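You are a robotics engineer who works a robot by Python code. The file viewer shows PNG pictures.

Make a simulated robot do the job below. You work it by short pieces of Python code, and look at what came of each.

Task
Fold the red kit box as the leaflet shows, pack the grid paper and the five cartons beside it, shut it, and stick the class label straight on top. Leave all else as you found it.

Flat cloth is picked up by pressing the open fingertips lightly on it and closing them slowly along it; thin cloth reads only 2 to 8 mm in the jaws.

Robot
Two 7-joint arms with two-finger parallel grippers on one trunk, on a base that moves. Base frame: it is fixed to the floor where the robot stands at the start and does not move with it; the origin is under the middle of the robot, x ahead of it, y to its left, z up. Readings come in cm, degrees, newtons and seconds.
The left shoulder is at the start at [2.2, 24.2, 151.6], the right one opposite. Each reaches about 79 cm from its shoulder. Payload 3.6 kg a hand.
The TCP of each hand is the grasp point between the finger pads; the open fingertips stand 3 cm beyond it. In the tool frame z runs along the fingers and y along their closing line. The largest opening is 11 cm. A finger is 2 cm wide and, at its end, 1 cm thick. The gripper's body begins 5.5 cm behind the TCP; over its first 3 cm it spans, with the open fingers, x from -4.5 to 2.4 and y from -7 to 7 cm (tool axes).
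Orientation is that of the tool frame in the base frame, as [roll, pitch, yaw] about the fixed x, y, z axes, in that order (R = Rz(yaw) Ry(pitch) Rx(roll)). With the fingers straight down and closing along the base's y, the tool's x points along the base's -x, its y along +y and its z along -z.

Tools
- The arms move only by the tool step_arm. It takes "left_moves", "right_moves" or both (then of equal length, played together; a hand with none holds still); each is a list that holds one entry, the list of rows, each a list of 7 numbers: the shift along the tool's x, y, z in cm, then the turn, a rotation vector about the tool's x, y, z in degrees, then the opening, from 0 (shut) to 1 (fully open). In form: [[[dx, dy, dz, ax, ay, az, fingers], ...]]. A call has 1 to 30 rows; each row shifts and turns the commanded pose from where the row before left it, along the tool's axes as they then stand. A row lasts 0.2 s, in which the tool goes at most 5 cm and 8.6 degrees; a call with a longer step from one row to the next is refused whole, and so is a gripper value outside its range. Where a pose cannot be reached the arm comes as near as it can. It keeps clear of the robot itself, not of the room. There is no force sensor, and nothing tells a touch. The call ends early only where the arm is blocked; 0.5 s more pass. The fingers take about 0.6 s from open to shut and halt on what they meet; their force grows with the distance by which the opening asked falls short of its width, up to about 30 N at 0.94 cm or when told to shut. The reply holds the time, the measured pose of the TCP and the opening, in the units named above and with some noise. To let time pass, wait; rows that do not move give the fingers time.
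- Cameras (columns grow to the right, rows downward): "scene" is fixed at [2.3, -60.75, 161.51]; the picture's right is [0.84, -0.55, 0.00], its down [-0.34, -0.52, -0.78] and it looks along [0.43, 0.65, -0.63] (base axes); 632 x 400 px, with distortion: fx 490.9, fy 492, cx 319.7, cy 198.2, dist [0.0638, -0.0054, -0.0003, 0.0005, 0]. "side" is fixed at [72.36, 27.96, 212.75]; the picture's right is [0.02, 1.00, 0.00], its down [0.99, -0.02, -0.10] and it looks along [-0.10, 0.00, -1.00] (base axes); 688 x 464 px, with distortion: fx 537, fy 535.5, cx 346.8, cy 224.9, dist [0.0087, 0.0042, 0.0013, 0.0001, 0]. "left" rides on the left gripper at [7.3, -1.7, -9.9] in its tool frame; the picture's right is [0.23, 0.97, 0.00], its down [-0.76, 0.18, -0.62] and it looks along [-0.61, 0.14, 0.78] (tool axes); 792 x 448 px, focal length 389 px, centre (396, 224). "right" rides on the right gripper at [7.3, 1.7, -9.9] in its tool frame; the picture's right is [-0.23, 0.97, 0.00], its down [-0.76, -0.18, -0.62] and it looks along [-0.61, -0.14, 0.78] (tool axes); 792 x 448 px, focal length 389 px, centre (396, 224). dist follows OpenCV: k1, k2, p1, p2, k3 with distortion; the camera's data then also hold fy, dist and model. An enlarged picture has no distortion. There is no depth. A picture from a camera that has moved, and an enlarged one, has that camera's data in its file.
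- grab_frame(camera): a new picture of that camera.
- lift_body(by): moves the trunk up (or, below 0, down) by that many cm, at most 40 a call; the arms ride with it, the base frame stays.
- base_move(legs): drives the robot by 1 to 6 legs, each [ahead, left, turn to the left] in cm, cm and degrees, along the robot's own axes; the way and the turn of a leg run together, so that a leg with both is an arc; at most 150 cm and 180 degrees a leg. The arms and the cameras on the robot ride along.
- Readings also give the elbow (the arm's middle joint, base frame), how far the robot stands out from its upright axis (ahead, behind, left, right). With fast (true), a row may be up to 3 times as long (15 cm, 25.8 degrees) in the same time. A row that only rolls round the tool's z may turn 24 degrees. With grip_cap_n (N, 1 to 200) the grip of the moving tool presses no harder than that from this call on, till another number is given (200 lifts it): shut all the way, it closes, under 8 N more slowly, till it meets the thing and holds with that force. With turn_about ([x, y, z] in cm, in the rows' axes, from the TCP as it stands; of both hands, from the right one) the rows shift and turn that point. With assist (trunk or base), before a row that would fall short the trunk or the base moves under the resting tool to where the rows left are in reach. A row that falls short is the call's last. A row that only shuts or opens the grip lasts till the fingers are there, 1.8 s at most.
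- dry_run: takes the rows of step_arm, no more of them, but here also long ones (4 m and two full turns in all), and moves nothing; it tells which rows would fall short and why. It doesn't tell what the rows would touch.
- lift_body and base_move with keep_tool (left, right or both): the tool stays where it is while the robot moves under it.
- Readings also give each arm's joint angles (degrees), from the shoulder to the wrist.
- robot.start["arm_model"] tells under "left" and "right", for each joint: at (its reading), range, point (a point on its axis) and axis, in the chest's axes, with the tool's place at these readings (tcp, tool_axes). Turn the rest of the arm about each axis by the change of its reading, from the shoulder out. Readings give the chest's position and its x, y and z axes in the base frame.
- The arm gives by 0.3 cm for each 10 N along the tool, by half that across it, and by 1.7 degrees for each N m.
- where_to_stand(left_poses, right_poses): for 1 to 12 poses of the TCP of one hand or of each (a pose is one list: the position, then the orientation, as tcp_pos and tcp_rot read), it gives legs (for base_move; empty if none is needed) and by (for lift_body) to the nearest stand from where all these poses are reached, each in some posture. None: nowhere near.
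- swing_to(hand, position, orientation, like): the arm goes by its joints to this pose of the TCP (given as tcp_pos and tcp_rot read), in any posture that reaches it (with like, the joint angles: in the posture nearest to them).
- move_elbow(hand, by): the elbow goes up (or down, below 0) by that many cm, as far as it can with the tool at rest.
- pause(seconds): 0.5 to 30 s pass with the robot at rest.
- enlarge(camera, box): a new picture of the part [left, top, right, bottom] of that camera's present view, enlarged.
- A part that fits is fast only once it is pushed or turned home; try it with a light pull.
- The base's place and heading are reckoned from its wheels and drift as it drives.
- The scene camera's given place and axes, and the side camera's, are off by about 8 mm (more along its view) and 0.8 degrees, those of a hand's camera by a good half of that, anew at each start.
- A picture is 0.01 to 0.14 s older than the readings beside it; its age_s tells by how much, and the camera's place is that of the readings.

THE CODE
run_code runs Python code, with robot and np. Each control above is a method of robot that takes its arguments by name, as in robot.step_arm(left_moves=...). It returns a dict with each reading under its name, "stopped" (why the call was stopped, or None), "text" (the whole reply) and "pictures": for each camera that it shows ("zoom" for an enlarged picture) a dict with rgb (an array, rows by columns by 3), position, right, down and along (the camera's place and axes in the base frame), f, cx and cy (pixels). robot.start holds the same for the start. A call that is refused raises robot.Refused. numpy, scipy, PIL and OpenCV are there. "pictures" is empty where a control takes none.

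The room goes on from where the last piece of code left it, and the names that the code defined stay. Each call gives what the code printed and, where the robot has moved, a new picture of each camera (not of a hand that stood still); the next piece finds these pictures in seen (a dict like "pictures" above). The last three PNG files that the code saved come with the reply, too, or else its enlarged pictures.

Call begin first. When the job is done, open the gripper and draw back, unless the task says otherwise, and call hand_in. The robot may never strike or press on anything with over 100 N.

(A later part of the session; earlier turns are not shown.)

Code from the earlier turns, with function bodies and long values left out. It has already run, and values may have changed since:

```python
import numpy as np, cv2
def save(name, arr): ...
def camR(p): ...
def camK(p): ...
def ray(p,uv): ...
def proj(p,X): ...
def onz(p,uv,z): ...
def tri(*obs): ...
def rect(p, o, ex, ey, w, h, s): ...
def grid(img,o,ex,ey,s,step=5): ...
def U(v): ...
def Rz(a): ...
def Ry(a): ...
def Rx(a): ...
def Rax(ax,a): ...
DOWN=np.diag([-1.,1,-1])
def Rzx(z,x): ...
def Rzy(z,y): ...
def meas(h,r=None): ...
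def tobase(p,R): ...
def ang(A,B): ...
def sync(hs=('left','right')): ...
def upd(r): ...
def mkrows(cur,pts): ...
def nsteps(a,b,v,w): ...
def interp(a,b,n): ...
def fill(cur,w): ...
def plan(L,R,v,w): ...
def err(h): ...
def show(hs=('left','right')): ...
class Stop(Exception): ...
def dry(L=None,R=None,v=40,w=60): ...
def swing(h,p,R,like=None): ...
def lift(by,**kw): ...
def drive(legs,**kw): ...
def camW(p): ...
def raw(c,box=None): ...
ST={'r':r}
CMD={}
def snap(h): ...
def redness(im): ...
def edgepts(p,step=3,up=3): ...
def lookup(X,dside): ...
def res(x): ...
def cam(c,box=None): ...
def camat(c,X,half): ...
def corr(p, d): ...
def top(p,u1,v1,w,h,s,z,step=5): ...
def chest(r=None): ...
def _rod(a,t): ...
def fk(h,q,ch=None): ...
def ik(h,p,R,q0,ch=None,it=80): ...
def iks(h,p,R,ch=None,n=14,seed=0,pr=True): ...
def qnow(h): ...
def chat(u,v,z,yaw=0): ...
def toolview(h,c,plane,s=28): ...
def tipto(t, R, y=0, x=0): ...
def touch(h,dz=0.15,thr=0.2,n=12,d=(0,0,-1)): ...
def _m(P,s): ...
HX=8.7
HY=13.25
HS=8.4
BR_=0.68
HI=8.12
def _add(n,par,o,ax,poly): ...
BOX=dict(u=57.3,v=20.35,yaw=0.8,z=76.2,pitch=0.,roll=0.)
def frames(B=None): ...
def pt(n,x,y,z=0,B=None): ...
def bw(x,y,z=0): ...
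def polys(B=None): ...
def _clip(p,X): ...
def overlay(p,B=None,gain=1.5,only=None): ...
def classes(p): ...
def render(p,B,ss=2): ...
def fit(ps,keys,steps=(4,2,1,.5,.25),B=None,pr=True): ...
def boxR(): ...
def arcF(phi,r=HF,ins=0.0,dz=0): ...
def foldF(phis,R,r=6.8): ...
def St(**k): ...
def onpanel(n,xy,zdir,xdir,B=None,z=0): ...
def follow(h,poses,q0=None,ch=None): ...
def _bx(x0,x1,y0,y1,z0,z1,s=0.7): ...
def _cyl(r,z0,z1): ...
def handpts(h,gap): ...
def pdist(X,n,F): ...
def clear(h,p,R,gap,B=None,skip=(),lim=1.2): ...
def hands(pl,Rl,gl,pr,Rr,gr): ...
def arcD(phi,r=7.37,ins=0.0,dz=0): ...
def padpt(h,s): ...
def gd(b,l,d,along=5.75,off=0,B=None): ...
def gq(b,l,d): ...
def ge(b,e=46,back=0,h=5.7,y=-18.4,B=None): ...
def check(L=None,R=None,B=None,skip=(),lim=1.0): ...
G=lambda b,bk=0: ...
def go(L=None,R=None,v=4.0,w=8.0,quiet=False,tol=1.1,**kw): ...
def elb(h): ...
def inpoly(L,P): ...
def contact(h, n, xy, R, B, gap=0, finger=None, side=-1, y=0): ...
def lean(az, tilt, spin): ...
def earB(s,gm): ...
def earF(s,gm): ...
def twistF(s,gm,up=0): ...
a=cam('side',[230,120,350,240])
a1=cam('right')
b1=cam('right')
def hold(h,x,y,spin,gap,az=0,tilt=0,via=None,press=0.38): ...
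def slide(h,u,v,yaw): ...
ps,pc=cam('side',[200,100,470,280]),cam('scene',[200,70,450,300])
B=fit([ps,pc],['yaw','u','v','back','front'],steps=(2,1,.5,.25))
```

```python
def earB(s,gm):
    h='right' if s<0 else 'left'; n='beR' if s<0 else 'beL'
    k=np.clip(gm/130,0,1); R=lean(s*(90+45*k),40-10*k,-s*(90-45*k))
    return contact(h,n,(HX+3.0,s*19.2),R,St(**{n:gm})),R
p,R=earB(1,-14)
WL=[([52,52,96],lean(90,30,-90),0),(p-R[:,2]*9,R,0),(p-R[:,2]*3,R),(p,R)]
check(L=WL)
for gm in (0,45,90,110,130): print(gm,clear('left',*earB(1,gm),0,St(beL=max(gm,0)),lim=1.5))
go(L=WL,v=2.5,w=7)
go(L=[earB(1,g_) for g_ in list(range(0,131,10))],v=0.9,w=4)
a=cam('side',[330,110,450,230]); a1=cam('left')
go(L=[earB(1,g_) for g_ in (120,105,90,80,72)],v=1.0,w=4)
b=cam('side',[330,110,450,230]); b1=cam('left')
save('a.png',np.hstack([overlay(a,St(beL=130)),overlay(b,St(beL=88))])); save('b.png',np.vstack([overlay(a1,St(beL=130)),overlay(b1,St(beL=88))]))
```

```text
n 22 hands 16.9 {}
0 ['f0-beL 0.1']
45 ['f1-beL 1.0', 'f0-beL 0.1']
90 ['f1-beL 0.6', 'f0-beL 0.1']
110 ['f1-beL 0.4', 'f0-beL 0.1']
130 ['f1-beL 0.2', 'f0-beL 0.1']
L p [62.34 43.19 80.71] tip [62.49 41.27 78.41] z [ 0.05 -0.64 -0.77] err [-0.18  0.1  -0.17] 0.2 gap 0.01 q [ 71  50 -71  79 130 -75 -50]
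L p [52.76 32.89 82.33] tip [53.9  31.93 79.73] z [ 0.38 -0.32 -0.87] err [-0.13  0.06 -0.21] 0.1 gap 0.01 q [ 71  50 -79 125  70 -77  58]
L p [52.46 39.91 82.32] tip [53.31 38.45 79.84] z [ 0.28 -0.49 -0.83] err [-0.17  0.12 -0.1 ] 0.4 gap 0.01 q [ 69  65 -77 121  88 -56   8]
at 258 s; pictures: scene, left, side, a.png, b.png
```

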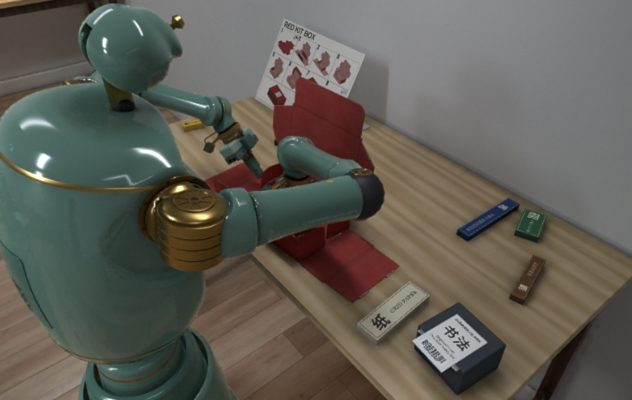

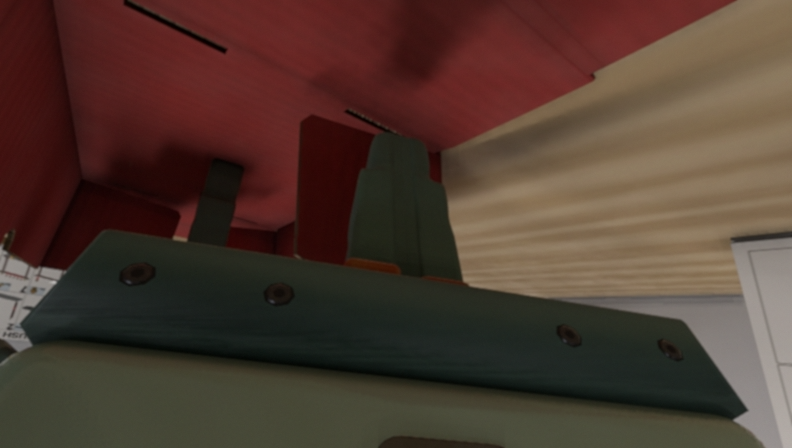

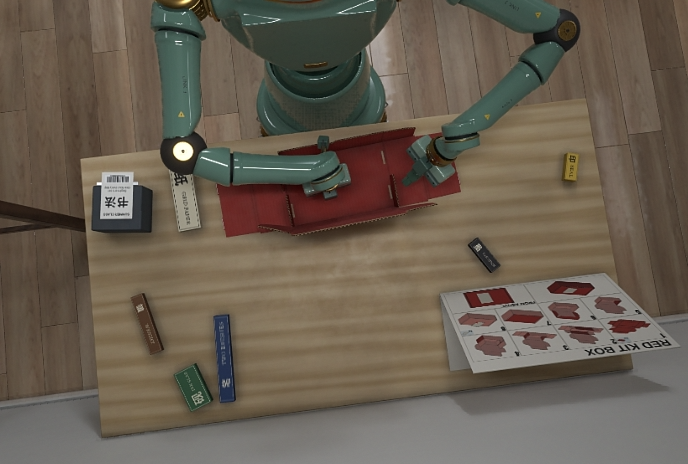

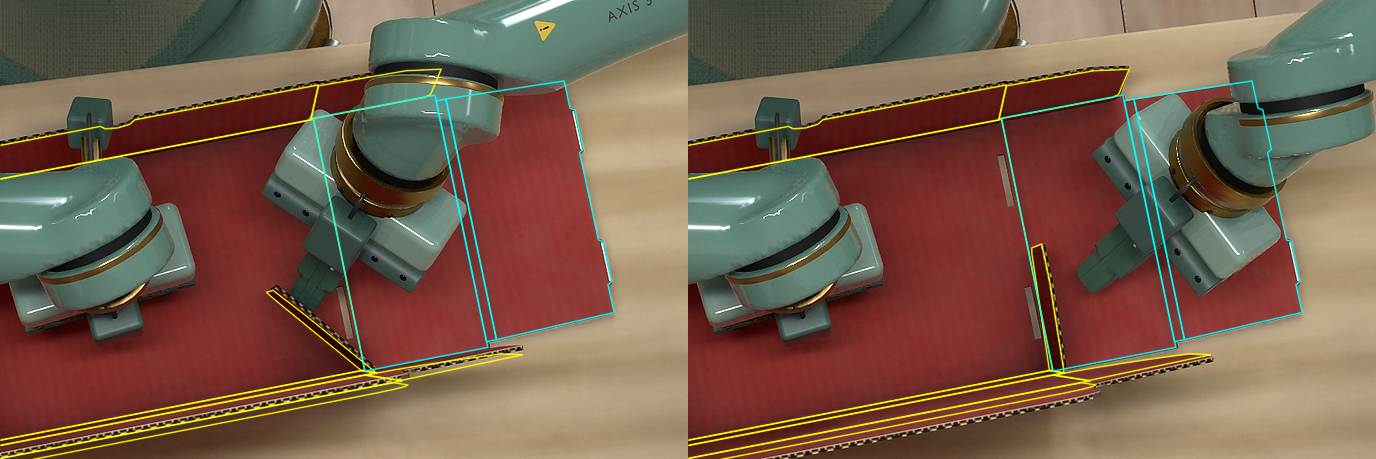

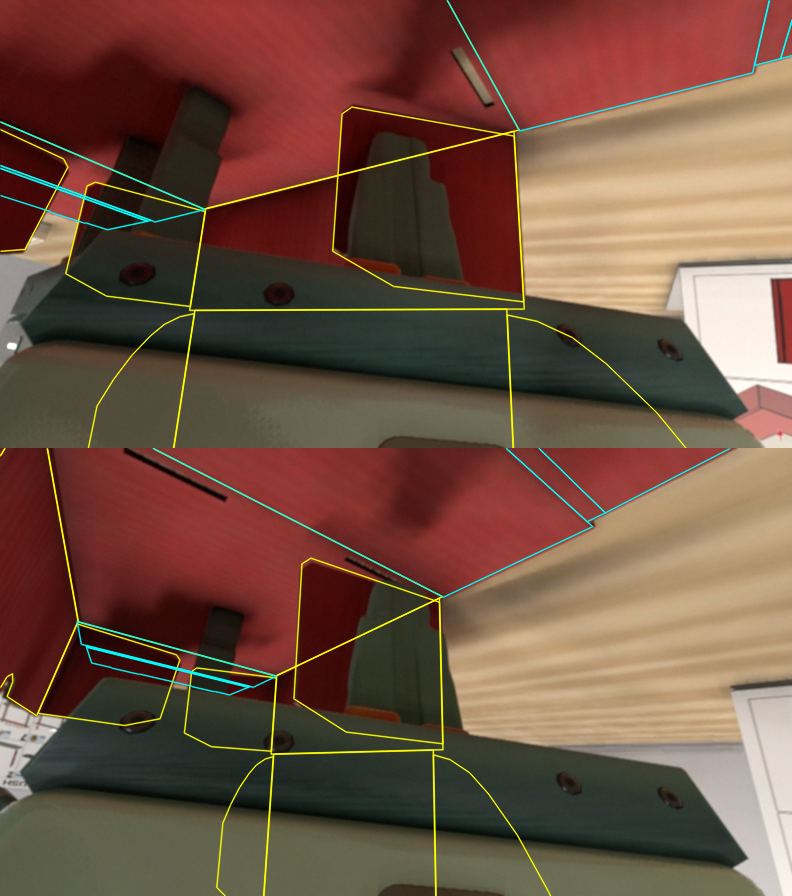

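```python
BOX.update(beL=87,back=81)
WR=[(CMD['right'][0]+[0,0,12],),([47,-2,97],lean(-90,10,60))]
WL=[(CMD['left'][0]+[-2,4,8],),twistF(1,0,8)+(.3,)]
check(WL,WR)
go(L=WL,R=WR,v=3)
go(L=[twistF(1,0,0)],v=1.5)
save('a.png',overlay(cam('left')))
go(L=[(None,None,0),None],grip_cap_n=12)
go(L=[twistF(1,g_) for g_ in list(range(7,134,7))],v=1,w=7.5)
ps=cam('side',[200,100,480,280])
B=fit([ps],['yaw','u','v'],B=St(feL=128,yaw=0,u=50,v=21),steps=(4,2,1,.5,.25)); save('b.png',overlay(ps,B))
```

```text
n 23 hands 13.4 {}
L p [40.32 39.19 91.07] tip [40.41 39.19 88.07] z [ 0.03 -0.   -1.  ] err [-0.2   0.02 -0.12] 0.3 gap 3.26 q [  97   56  -86  143  122 -112   38]
R p [47.28 -2.08 96.72] tip [47.22 -1.56 93.77] z [-0.02  0.17 -0.98] err [ 0.28 -0.08 -0.28] 0.2 gap 6.95 q [ 101   61  -79  127  135 -108   38]
L p [40.65 39.19 83.02] tip [40.74 39.19 80.02] z [ 0.03  0.   -1.  ] err [-0.08  0.   -0.18] 0.3 gap 3.26 q [  82   55  -90  139  102 -106   33]
L p [40.7  39.22 83.05] tip [40.77 39.23 80.05] z [ 0.02  0.   -1.  ] err [-0.04  0.04 -0.15] 0.5 gap 0.26 q [  82   55  -90  139  102 -106   33]
L p [45.01 31.06 83.06] tip [45.09 31.06 80.06] z [ 0.03  0.   -1.  ] err [-0.18  0.2  -0.24] 0.0 gap 0.28 q [  78   36  -83  125  108 -117  -92]
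fit 37.0 {'u': 50.05, 'v': 21.57, 'yaw': 1.38, 'z': 76.2, 'front': 88.5, 'back': 81.0, 'feL': 128.0, 'beL': 87.0, 'feR': 85.0, 'beR': 90.0, 'dR': 21.0}
at 270 s; pictures: scene, right, left, side, a.png, b.png
```

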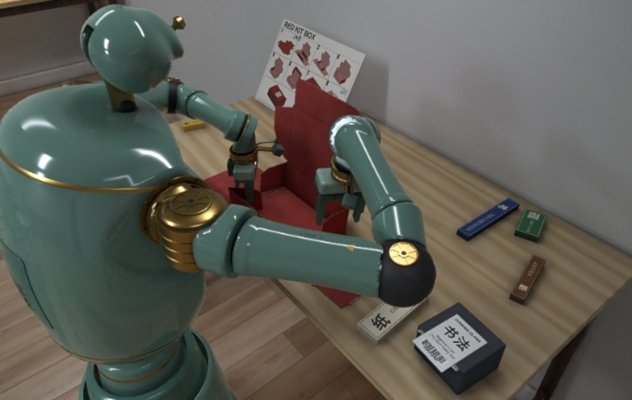

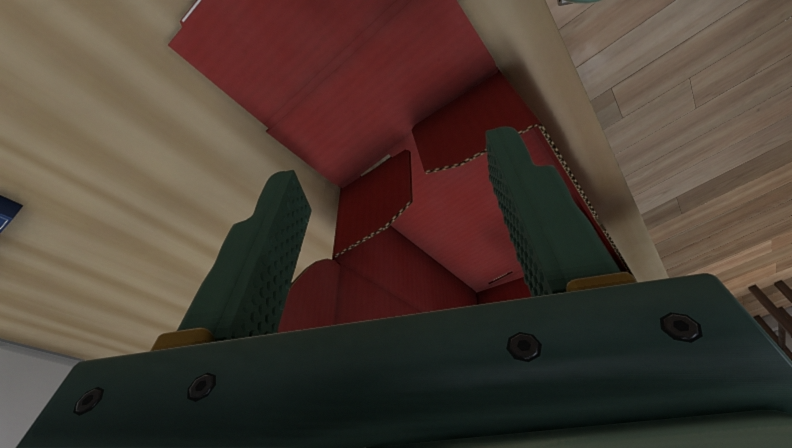

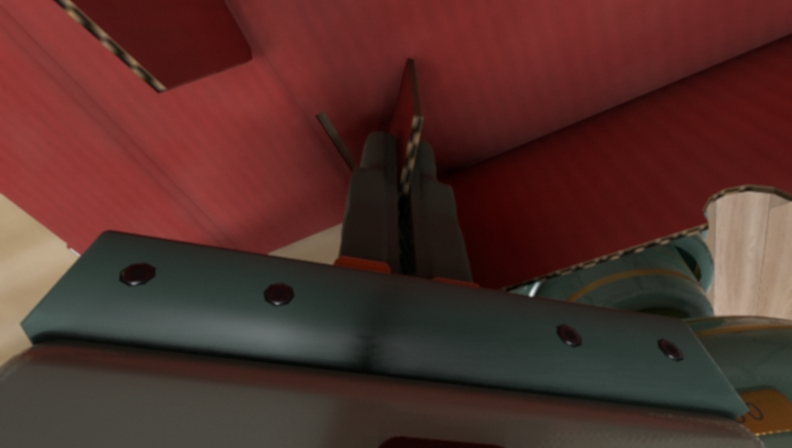

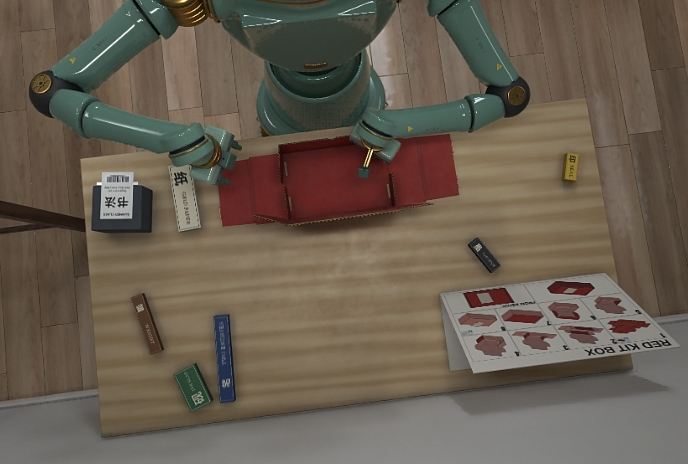

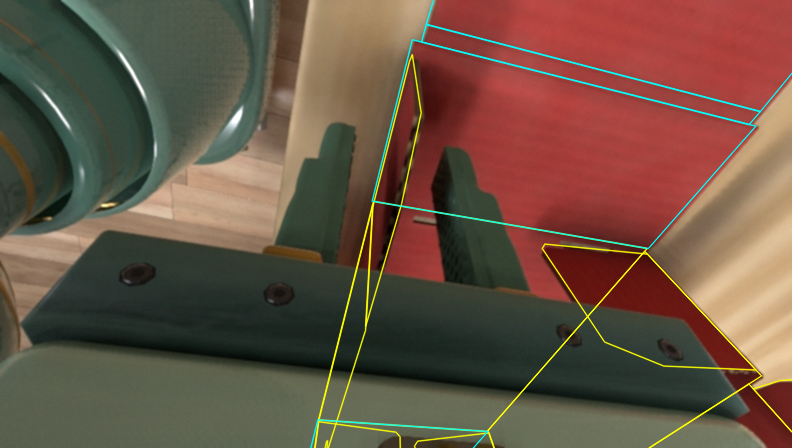

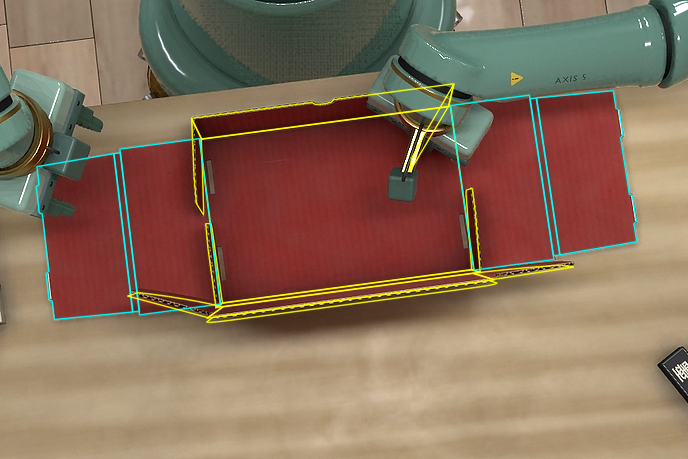

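```python
go(L=[twistF(1,g_) for g_ in (126,119,112,105,98,91)],v=1,w=7.5)
go(L=[(None,None,.22),None],grip_cap_n=200,quiet=True)
go(L=[(CMD['left'][0]+[0,0,8],),([47,46,97],lean(90,10,-110))],v=3)
BOX.update(B); BOX['feL']=87
ps,pc=cam('side',[200,100,480,280]),cam('scene',[200,70,450,300])
B=fit([ps,pc],['yaw','u','v','back','front'],steps=(2,1,.5,.25)); BOX.update(B)
save('a.png',cv2.resize(overlay(cam('side',[255,125,415,235])),None,fx=1.5,fy=1.5)); save('b.png',overlay(cam('left')))
```

```text
L p [46.07 34.5  83.18] tip [46.15 34.5  80.18] z [ 0.03  0.   -1.  ] err [-0.22  0.11 -0.15] 0.3 gap 0.26 q [  80   42  -83  126  107 -113  -58]
L p [46.87 46.04 96.91] tip [46.92 45.52 93.96] z [ 0.02 -0.17 -0.98] err [-0.13  0.04 -0.09] 0.2 gap 2.46 q [ 103   70  -82  127  134 -107  -13]
fit 66.7 {'u': 50.0, 'v': 21.47, 'yaw': 1.38, 'z': 76.2, 'front': 89.0, 'back': 82.5, 'feL': 87.0, 'beL': 87.0, 'feR': 85.0, 'beR': 90.0, 'dR': 21.0}
at 276 s; pictures: scene, left, side, a.png, b.png
```

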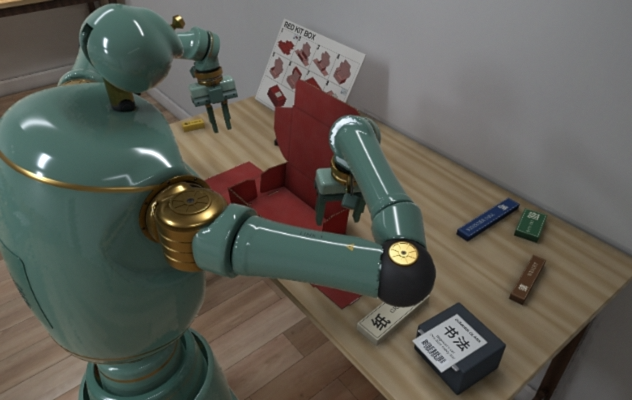

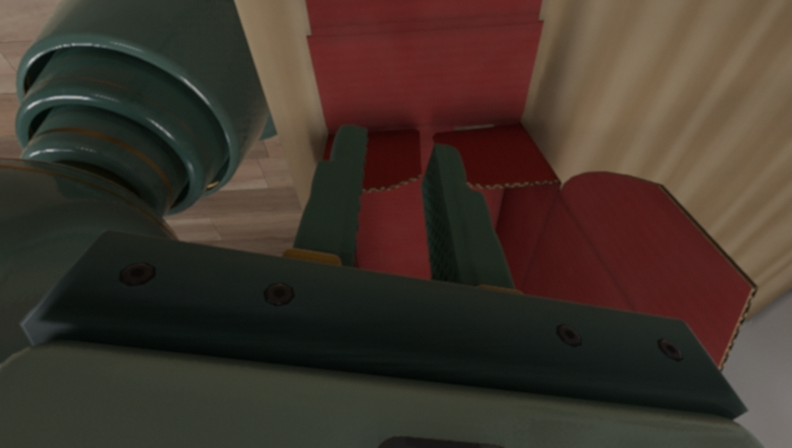

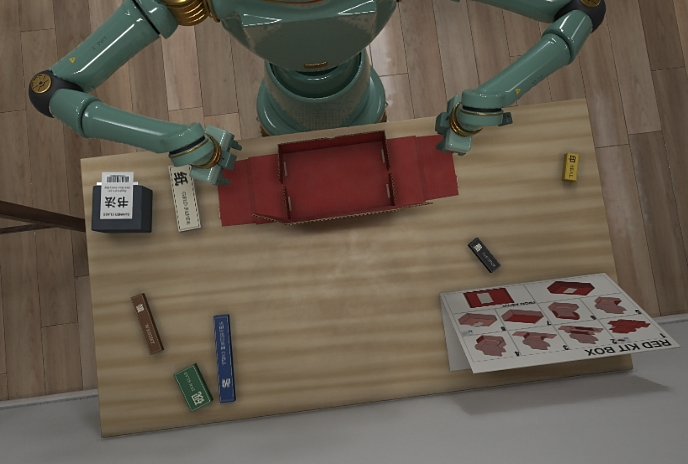

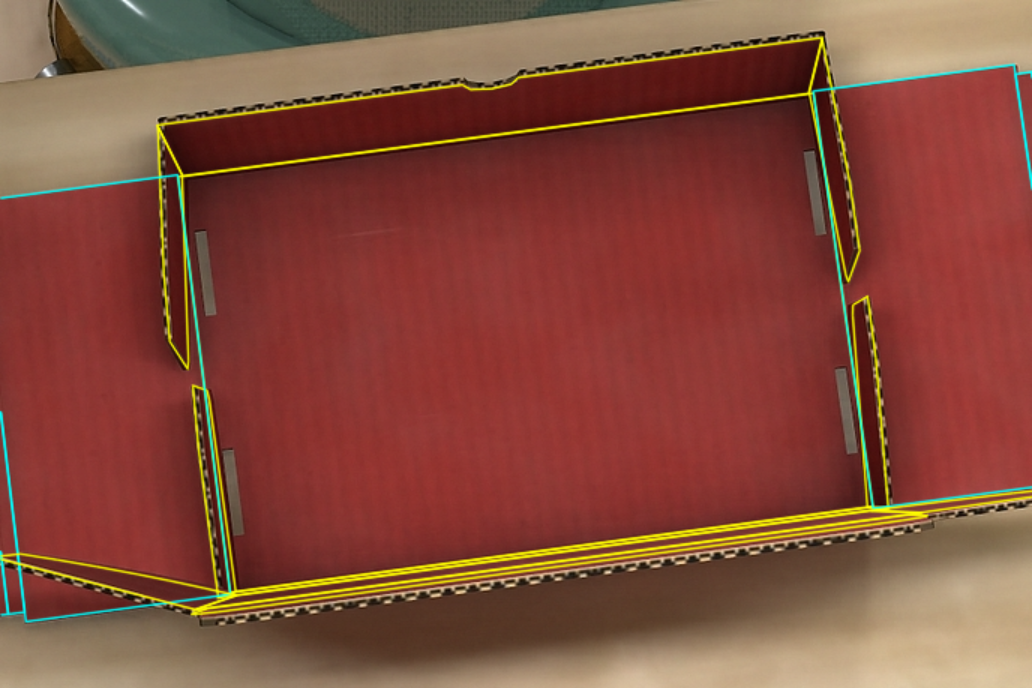

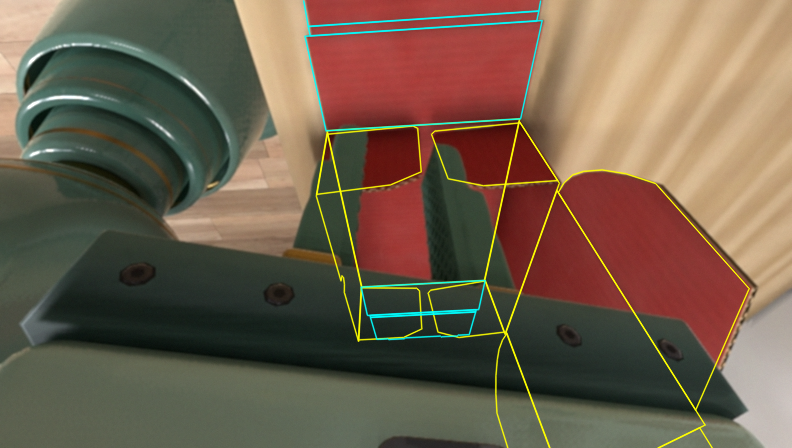

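```python
YE=HY+HS+BR_+HI
def sidehand(s): return 'right' if s<0 else 'left'
def K(h,W): return {h[0].upper():W}
def Rt(s,tau): return boxR()@Rx(-s*tau)@DOWN     # fingers point inward and down, tau from upright
def wz(s,w,z,x=0): return bw(x,s*(HY+w),z)
def catch_edge(s):
    h=sidehand(s); g=6.0; R=Rt(s,7); t=wz(s,YE-HY+0.55,0)
    go(**K(h,[(tipto(t+[0,0,8],R,y=s*g/2),R,g/11),(tipto(t+[0,0,1.0],R,y=s*g/2),R)]),v=3,quiet=True,grip_cap_n=200)
    go(**K(h,[(tipto(t+[0,0,-0.38],R,y=s*g/2),R)]),v=0.4)
    print(padpt(h,s),t); ims=[camat(h,padpt(h,s),80)]
    c=CMD[h][0].copy()
    go(**K(h,[(c+[0,0,z],None,3.6/11) for z in (0.1,0.15,0.2)]),grip_cap_n=7)
    print(padpt(h,s)); ims.append(camat(h,padpt(h,s),80))
    for k in range(2):
        go(**K(h,[(CMD[h][0]+[0,-s*0.05,0.5],)]),v=0.3)
        print(padpt(h,s)); ims.append(camat(h,padpt(h,s),80))
    ims=[cv2.resize(np.clip(i['rgb']*2.0,0,255),None,fx=.7,fy=.7) for i in ims]
    save('a.png',np.vstack([np.hstack(ims[:2]),np.hstack(ims[2:])]))
hold('left',0,5.5,0,6,via=[([47,38,97],lean(90,0,-40))],press=0.45)
catch_edge(-1)
```

```text
n 28 hands 19.5 {'l:f1-table': (0.7, 27), 'l:f1-base': (0.6, 27), 'l:f0-table': (0.7, 27), 'l:f0-base': (0.6, 27)}
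left touch at [49.7  27.03 79.27] e 0.45 k 2
R p [50.84 -6.84 79.52] tip [50.83 -6.47 76.54] z [-0.    0.12 -0.99] err [0.15 0.06 0.36] 0.2 gap 5.98 q [ 82  61 -90 114 103 -86  78]
[50.9  -9.44 76.17] [50.74 -9.52 76.2 ]
R p [50.88 -7.27 79.23] tip [50.86 -6.91 76.25] z [-0.01  0.12 -0.99] err [ 0.2  -0.36 -0.13] 0.4 gap 4.06 q [ 82  61 -90 114 103 -86  78]
[50.9  -8.93 76.01]
R p [50.96 -7.07 79.84] tip [50.94 -6.71 76.86] z [-0.01  0.12 -0.99] err [ 0.28 -0.21 -0.02] 0.5 gap 3.69 q [ 83  61 -90 114 104 -87  78]
[50.97 -8.54 76.64]
R p [50.75 -6.99 80.27] tip [50.73 -6.65 77.29] z [-0.01  0.11 -0.99] err [ 0.07 -0.19 -0.09] 0.6 gap 3.75 q [ 84  61 -90 114 104 -88  79]
[50.76 -8.52 77.08]
at 288 s; pictures: scene, right, left, side, a.png
```

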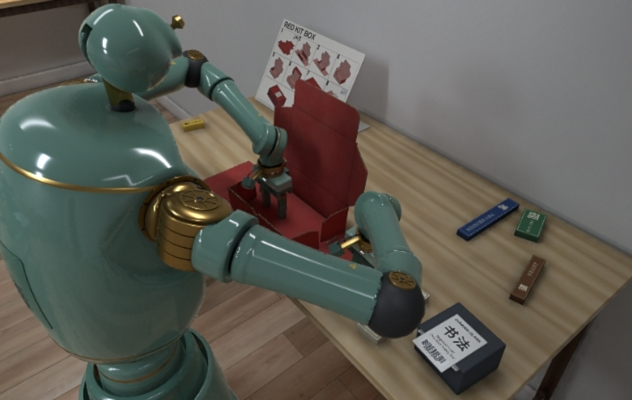

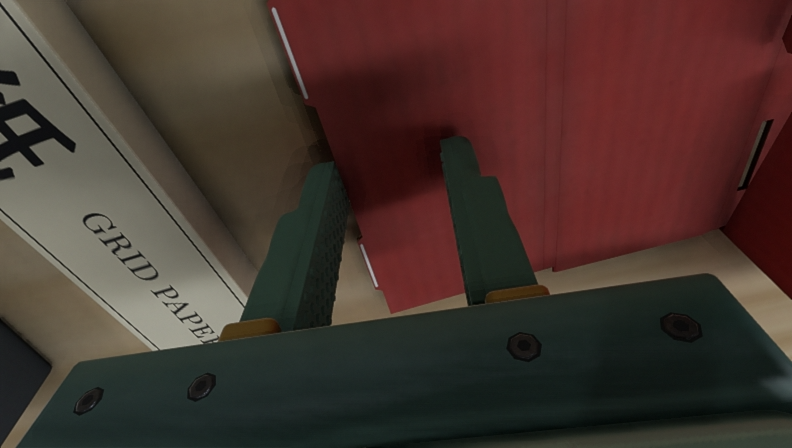

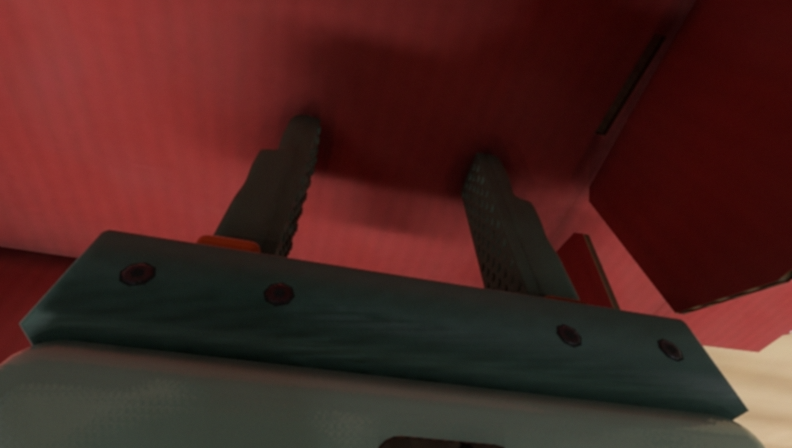

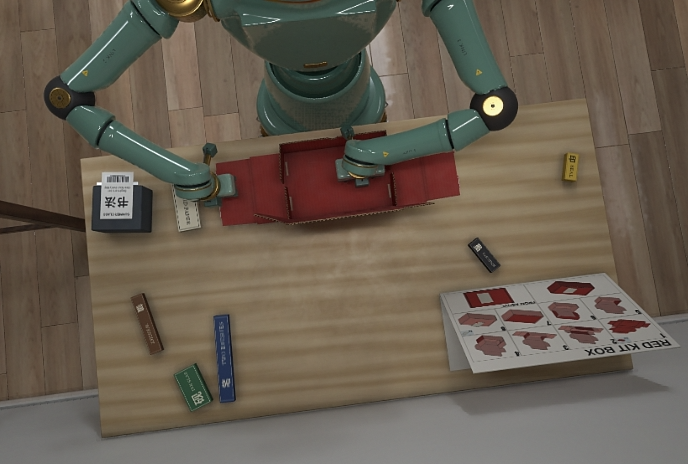

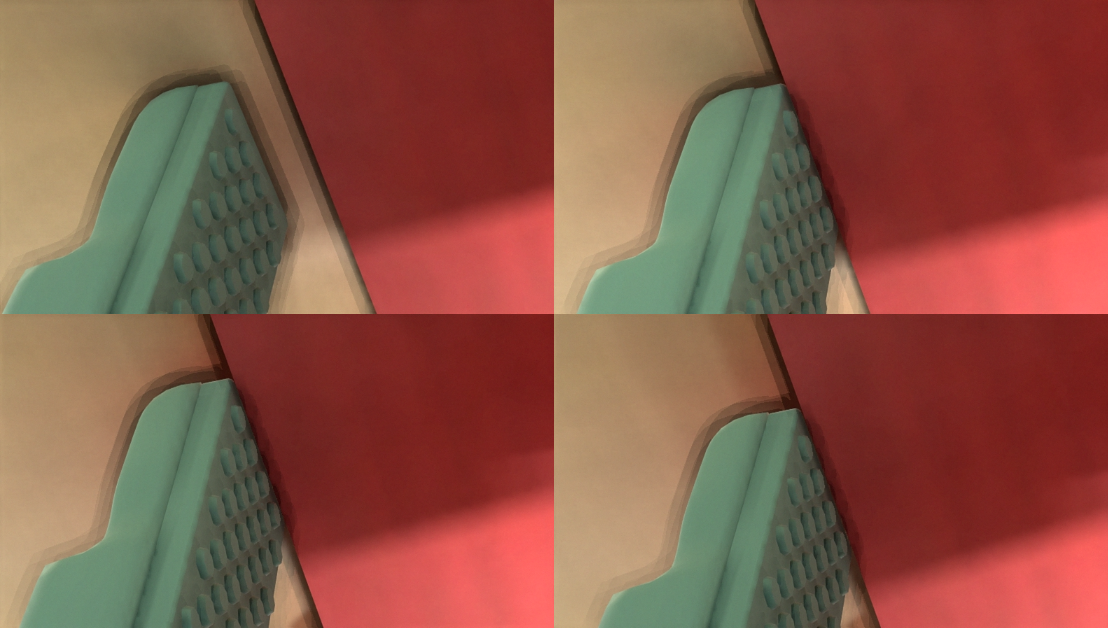

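```python
def scoop(s):
    h=sidehand(s); pc=padpt(h,s); g=ST['r'][h+'_finger_gap']; W=[]
    for k,a in enumerate((12,18,25,32,39,46)):
        R=Rt(s,a); W.append((tipto(pc+[0,-s*(0.15+0.14*k),0.08*(k+1)],R,y=s*g/2),R,2.4/11))
    go(**K(h,W),v=0.8,w=3.5,grip_cap_n=5); print(padpt(h,s))
scoop(-1)
pr=cam('right'); ps=cam('side',[200,100,480,280])
B=fit([ps],['u','v','yaw'],steps=(2,1,.5)); BOX.update(B)
B=fit([pr],['sR','bR'],B=St(sR=6,bR=8)); save('a.png',overlay(pr,B))
```

```text
R p [50.87 -8.44 81.17] tip [50.81 -6.27 79.1 ] z [-0.02  0.72 -0.69] err [0.09 0.08 0.18] 0.6 gap 2.41 q [ 66  72 -77 100 142 -66  23]
[50.84 -7.1  78.23]
fit 21.2 {'u': 50.05, 'v': 21.87, 'yaw': 1.38, 'z': 76.2, 'front': 89.0, 'back': 82.5, 'feL': 87.0, 'beL': 87.0, 'feR': 85.0, 'beR': 90.0, 'dR': 21.0}
fit 7.1 {'u': 50.05, 'v': 21.87, 'yaw': 1.38, 'z': 76.2, 'front': 89.0, 'back': 82.5, 'feL': 87.0, 'beL': 87.0, 'feR': 85.0, 'beR': 90.0, 'sR': -1.5, 'bR': 3.5, 'dR': 21.0}
at 291 s; pictures: scene, right, side, a.png
```

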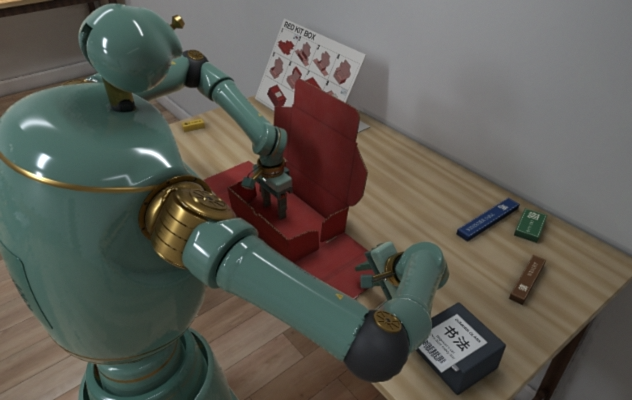

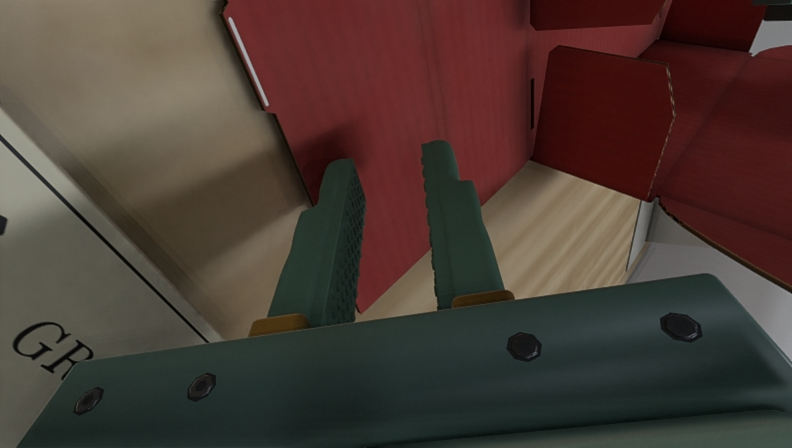

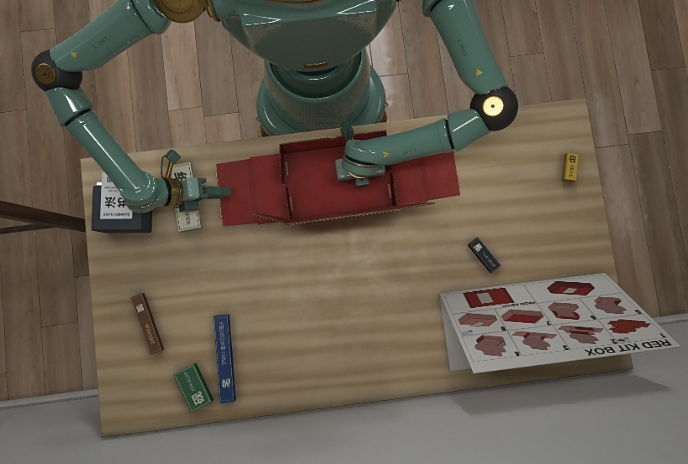

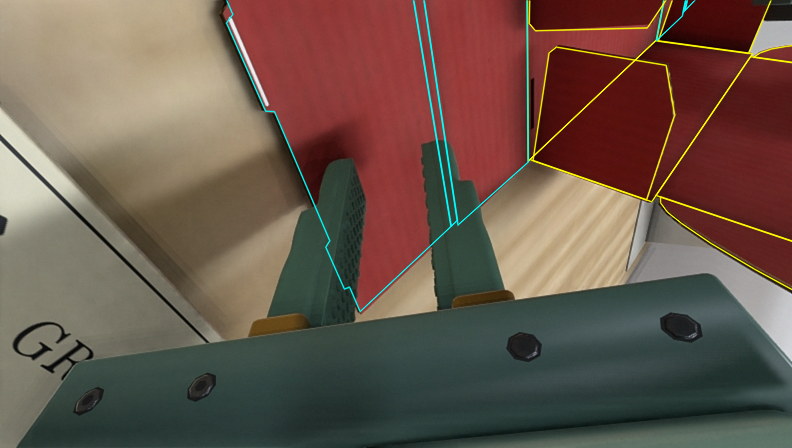

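```python
BOX.update(sR=0,bR=0)
def catch_edge(s):
    h=sidehand(s); g=8.0; R=Rt(s,6); t=wz(s,YE-HY+0.4,0)
    go(**K(h,[(tipto(t+[0,0,4],R,y=s*g/2),R,g/11),(tipto(t+[0,0,1.0],R,y=s*g/2),R)]),v=3,quiet=True,grip_cap_n=200)
    go(**K(h,[(tipto(t+[0,0,-0.42],R,y=s*g/2),R)]),v=0.4)
    print(padpt(h,s),t)
    c=CMD[h][0].copy()
    go(**K(h,[(c+[0,0,z],None,3.0/11) for z in (0.1,0.15,0.2)]+[(c+[0,0,0.5],),(c+[0,0,0.8],),(c+[0,0,1.1],),(c+[0,0,1.4],)]),grip_cap_n=5)
    print(padpt(h,s))
catch_edge(-1)
pr=cam('right'); pz=camat('right',padpt('right',-1),130)
save('a.png',np.vstack([overlay(pr),overlay(pr,St(bR=7))])); save('b.png',np.clip(pz['rgb']*2.0,0,255))
```

```text
R p [50.78 -5.03 79.42] tip [50.78 -4.71 76.44] z [-0.    0.1  -0.99] err [0.08 0.28 0.24] 0.1 gap 7.97 q [ 84  58 -92 115 102 -87  82]
[50.88 -8.68 76.02] [50.79 -8.97 76.2 ]
R p [50.84 -5.67 80.6 ] tip [50.83 -5.36 77.62] z [-0.    0.1  -0.99] err [ 0.13 -0.36  0.02] 0.3 gap 6.47 q [ 85  59 -91 116 104 -89  82]
[50.89 -8.57 77.28]
at 296 s; pictures: scene, right, side, a.png, b.png
```

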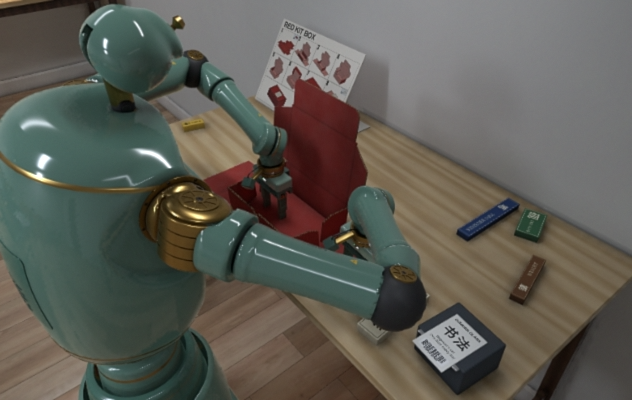

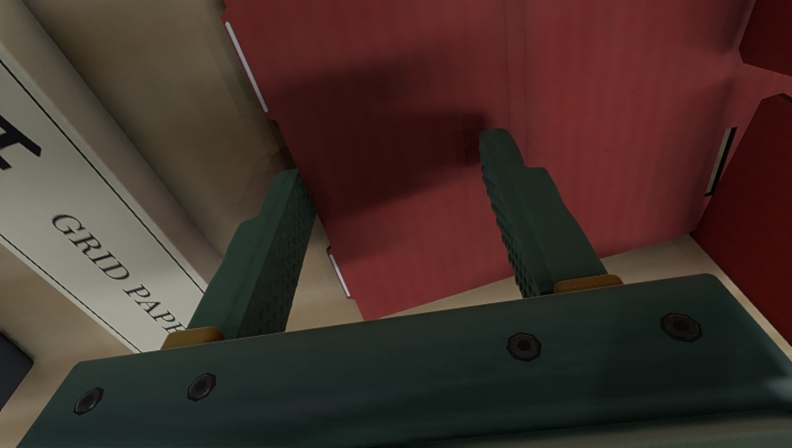

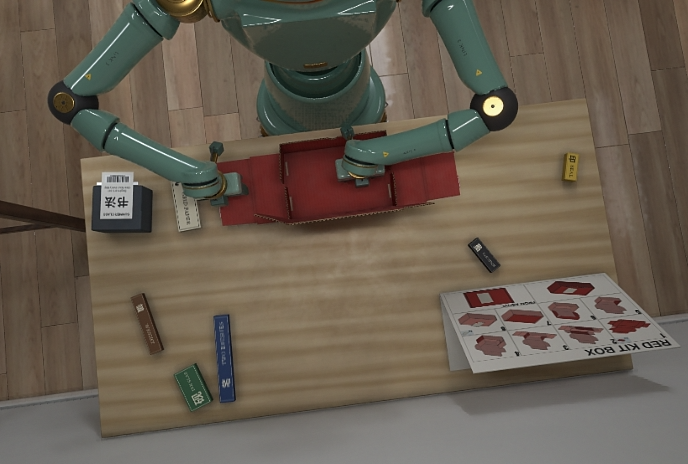

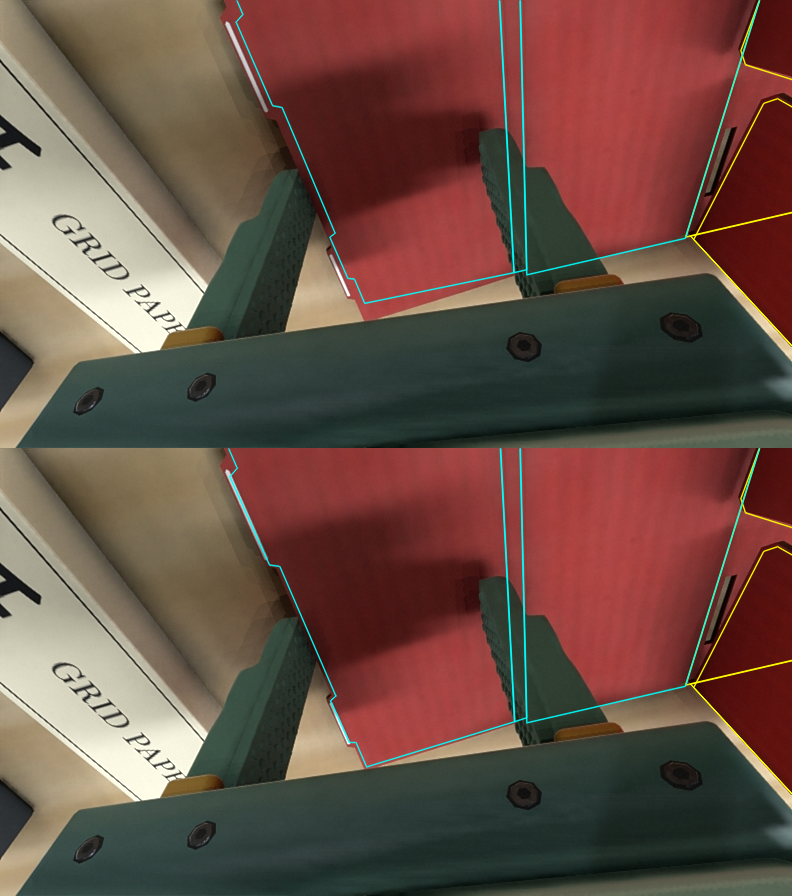

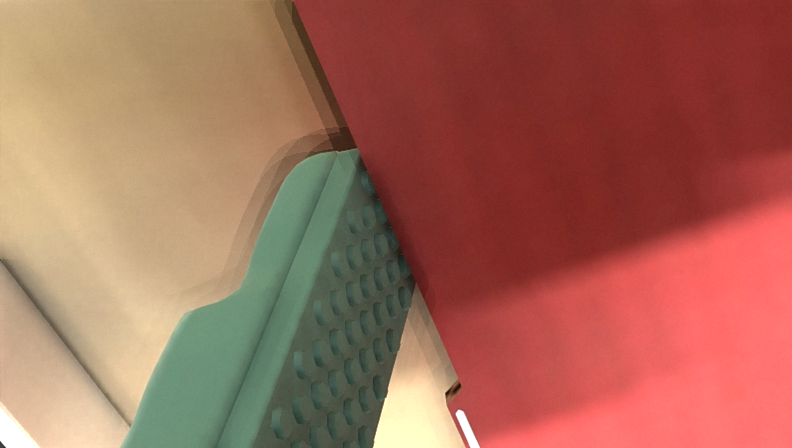

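```python
def scoop(s,angs,dz=0):
    h=sidehand(s); pc=padpt(h,s); g=ST['r'][h+'_finger_gap']; W=[]
    for k,a in enumerate(angs):
        R=Rt(s,a); W.append((tipto(pc+[0,-s*0.3,dz],R,y=s*g/2),R,max(g-2.2,2.4)/11))
    go(**K(h,W),v=1.2,w=5,grip_cap_n=5); print(padpt(h,s))
scoop(-1,(11,16,21,26))
pr=cam('right'); pz=camat('right',padpt('right',-1),130)
save('a.png',overlay(pr,St(bR=14))); save('b.png',np.clip(pz['rgb']*2.0,0,255))
```

```text
R p [51.12 -6.9  81.35] tip [51.09 -5.61 78.64] z [-0.01  0.43 -0.9 ] err [ 0.27 -0.22 -0.05] 0.6 gap 5.74 q [ 78  68 -84 111 116 -72  56]
[51.14 -8.2  77.41]
at 299 s; pictures: scene, right, side, a.png, b.png
```

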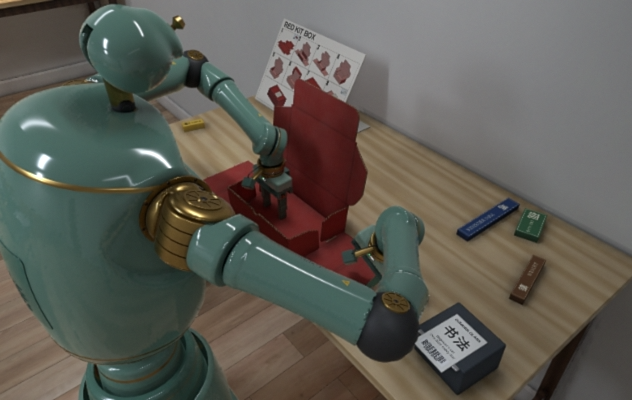

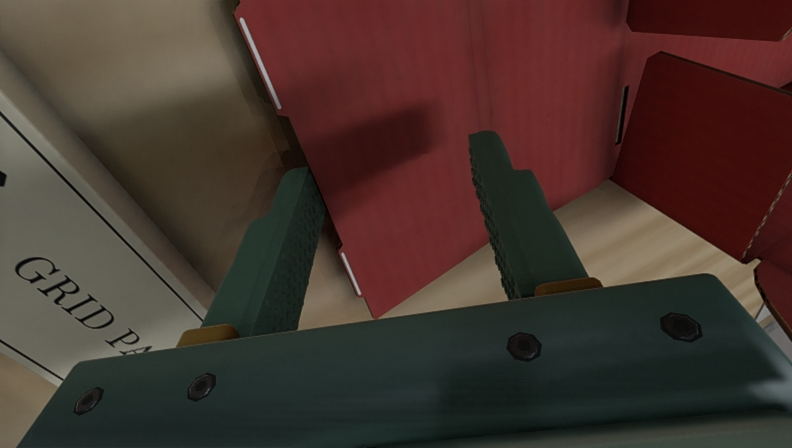

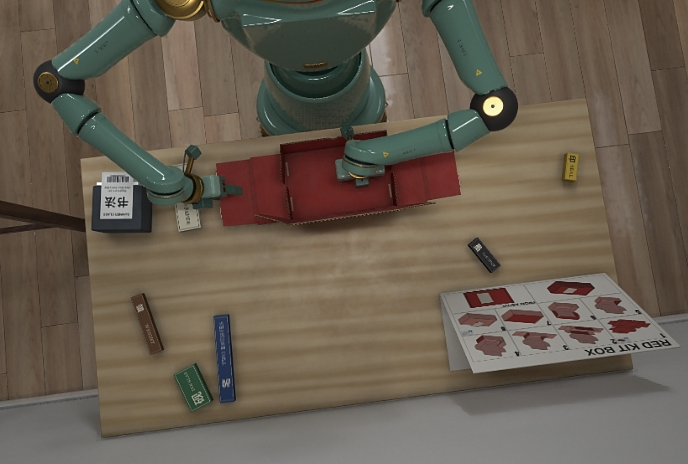

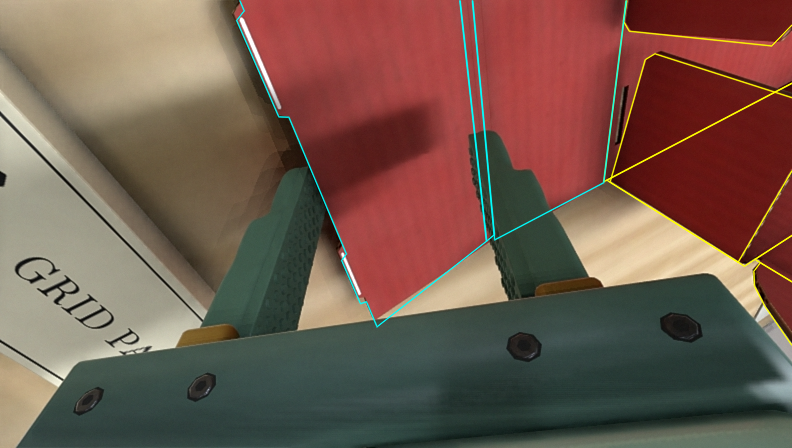

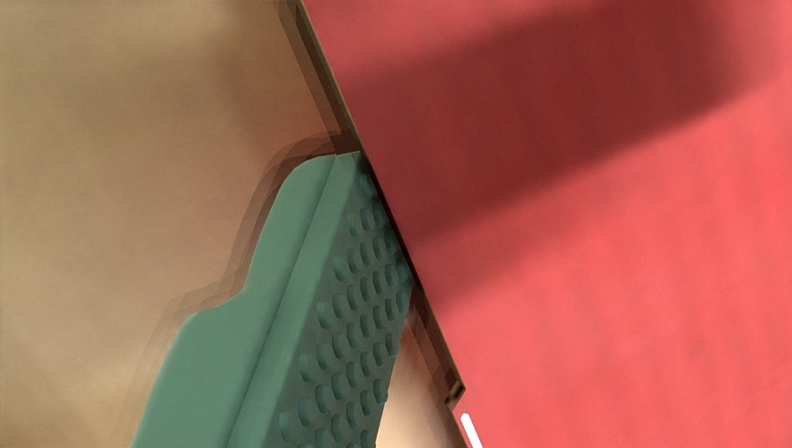

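```python
h='right'; s=-1
pc=padpt(h,s); g=ST['r'][h+'_finger_gap']; W=[]
for k,a in enumerate((31,36,41,46,51,56)):
    R=Rt(s,a); W.append((tipto(pc+[0,-s*(0.25+0.1*k*(k>2)),-0.03*k],R,y=s*g/2),R,(g-0.6)/11))
go(R=W,v=1.2,w=5,grip_cap_n=5); print(padpt(h,s),elb(h))
pr=cam('right'); pz=camat('right',padpt('right',-1),130)
save('a.png',overlay(pr,St(bR=18))); save('b.png',np.clip(pz['rgb']*2.0,0,255))
```

```text
R p [51.13 -8.26 81.39] tip [51.07 -5.77 79.72] z [-0.02  0.83 -0.56] err [-0.03  0.07  0.08] 0.3 gap 5.34 q [ 62  70 -74  95 156 -68  13]
[51.11 -7.25 77.5 ] [ 26.87 -33.26 103.36]
at 303 s; pictures: scene, right, side, a.png, b.png
```

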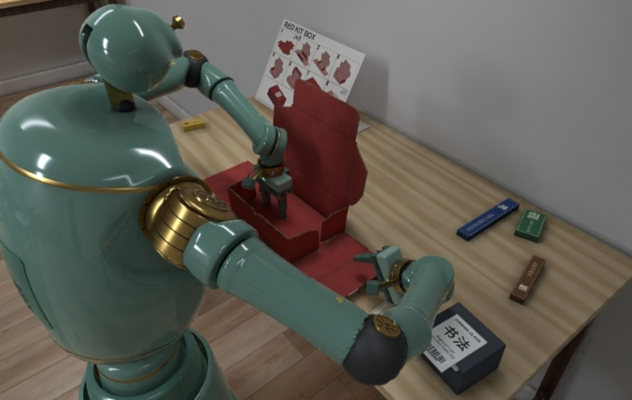

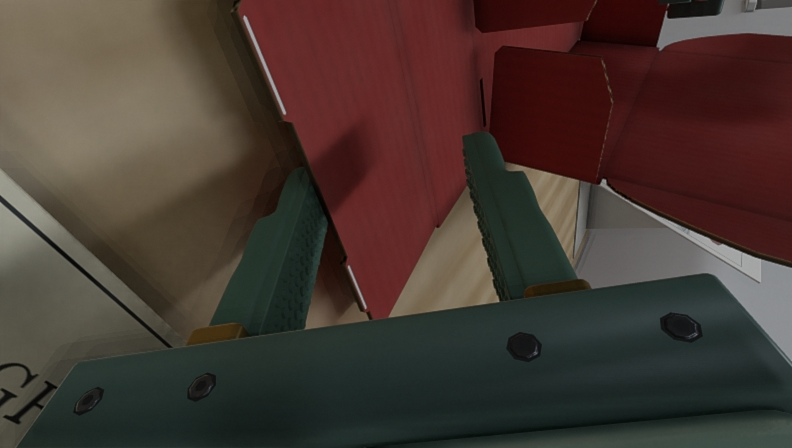

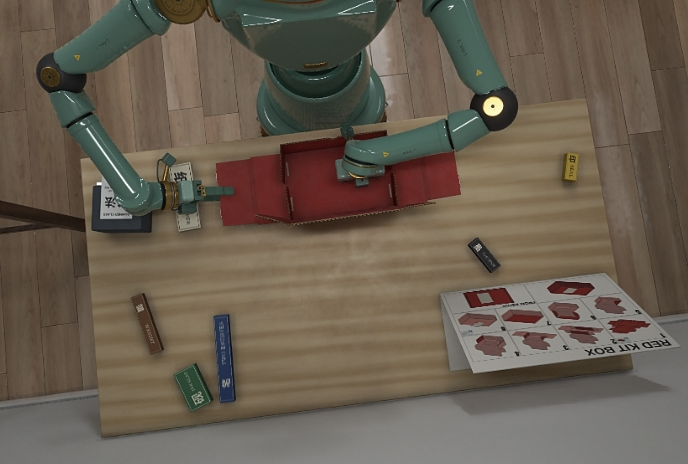

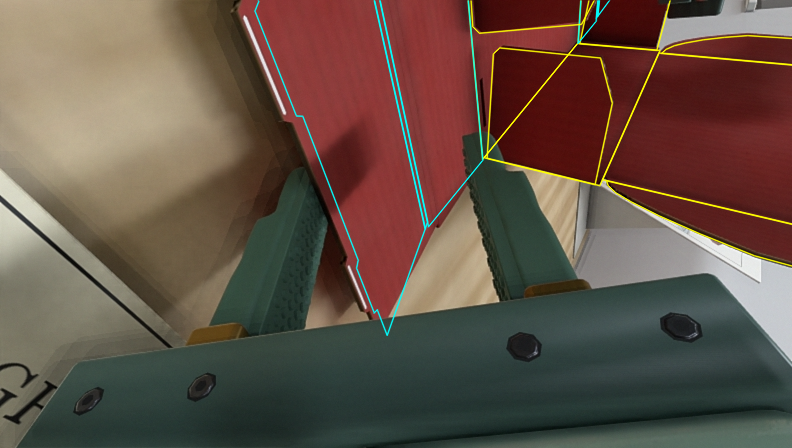

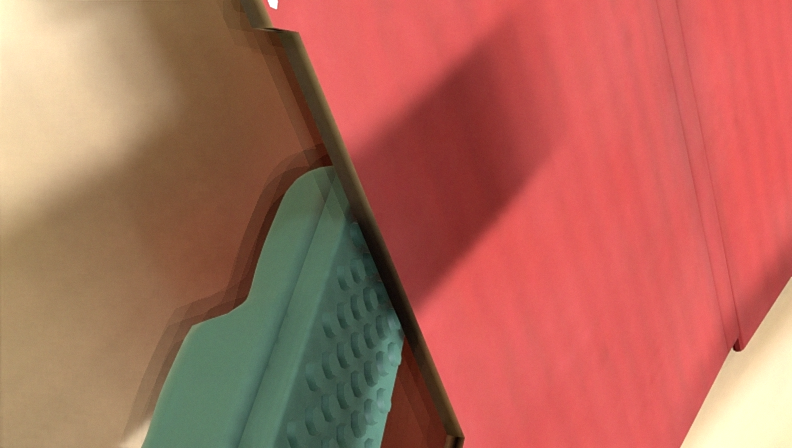

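```python
ps=cam('side',[200,100,480,280])
B=fit([ps],['u','v','yaw'],B=St(sR=6,bR=6),steps=(2,1,.5)); BOX.update(u=B['u'],v=B['v'],yaw=B['yaw'])
def SS(s,tb,be,**k):
    n='R' if s<0 else 'L'; return St(**{'s'+n:tb,'b'+n:be/2,'i'+n:be/2},**k)
def fork(s,tb,be,depth,g):
    n='R' if s<0 else 'L'; E=pt('i'+n,0,s*YE,-0.13,SS(s,tb,be)); R=Rt(s,90-max(34,tb+be))
    return E+(depth-3)*R[:,2]-s*g/2*R[:,1],R,g/11
path=[(8,7,2,5.0),(14,11,3,4.0),(20,13,4.3,2.8),(26,14,4.5,1.5),(33,14,4.5,1.0)]+[(t,13,4.5,0.9) for t in (40,47,54,61,68,75,81,86)]
for a in path[::2]: print(a,clear('right',*fork(-1,*a)[:2],a[3],SS(-1,a[0],a[1]),skip=('iR',),lim=2),'%.1f'%hands(*CMD['left'][:2],6,*fork(-1,*a)[:2],1))
go(R=[fork(-1,*a) for a in path[:5]],v=1.0,w=4,grip_cap_n=10)
save('a.png',overlay(cam('right'),SS(-1,33,14)))
go(R=[fork(-1,*a) for a in path[5:]],v=1.2,w=4)
save('b.png',overlay(cam('scene',[220,120,440,310]),SS(-1,86,13)))
```

```text
fit 21.4 {'u': 50.15, 'v': 22.07, 'yaw': 1.75, 'z': 76.2, 'front': 89.0, 'back': 82.5, 'feL': 87.0, 'beL': 87.0, 'feR': 85.0, 'beR': 90.0, 'sR': 6.0, 'bR': 6.0, 'dR': 21.0}
(8, 7, 2, 5.0) ['f0-table 1.4'] 25.5
(20, 13, 4.3, 2.8) [] 22.6
(33, 14, 4.5, 1.0) [] 21.0
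(47, 13, 4.5, 0.9) [] 18.7
(61, 13, 4.5, 0.9) [] 15.2
(75, 13, 4.5, 0.9) [] 10.0
(86, 13, 4.5, 0.9) [] 5.1
R p [50.95 -2.8  86.26] tip [50.88 -0.75 84.08] z [-0.02  0.69 -0.73] err [ 0.04  0.17 -0.05] 0.4 gap 2.21 q [ 76  69 -80 111 133 -65  43]
R p [50.68  9.67 91.87] tip [50.7   9.21 88.91] z [ 0.   -0.15 -0.99] err [0.15 0.05 0.12] 0.1 gap 1.06 q [ 112   25 -102  111  128 -107  117]
at 310 s; pictures: scene, right, side, a.png, b.png
```

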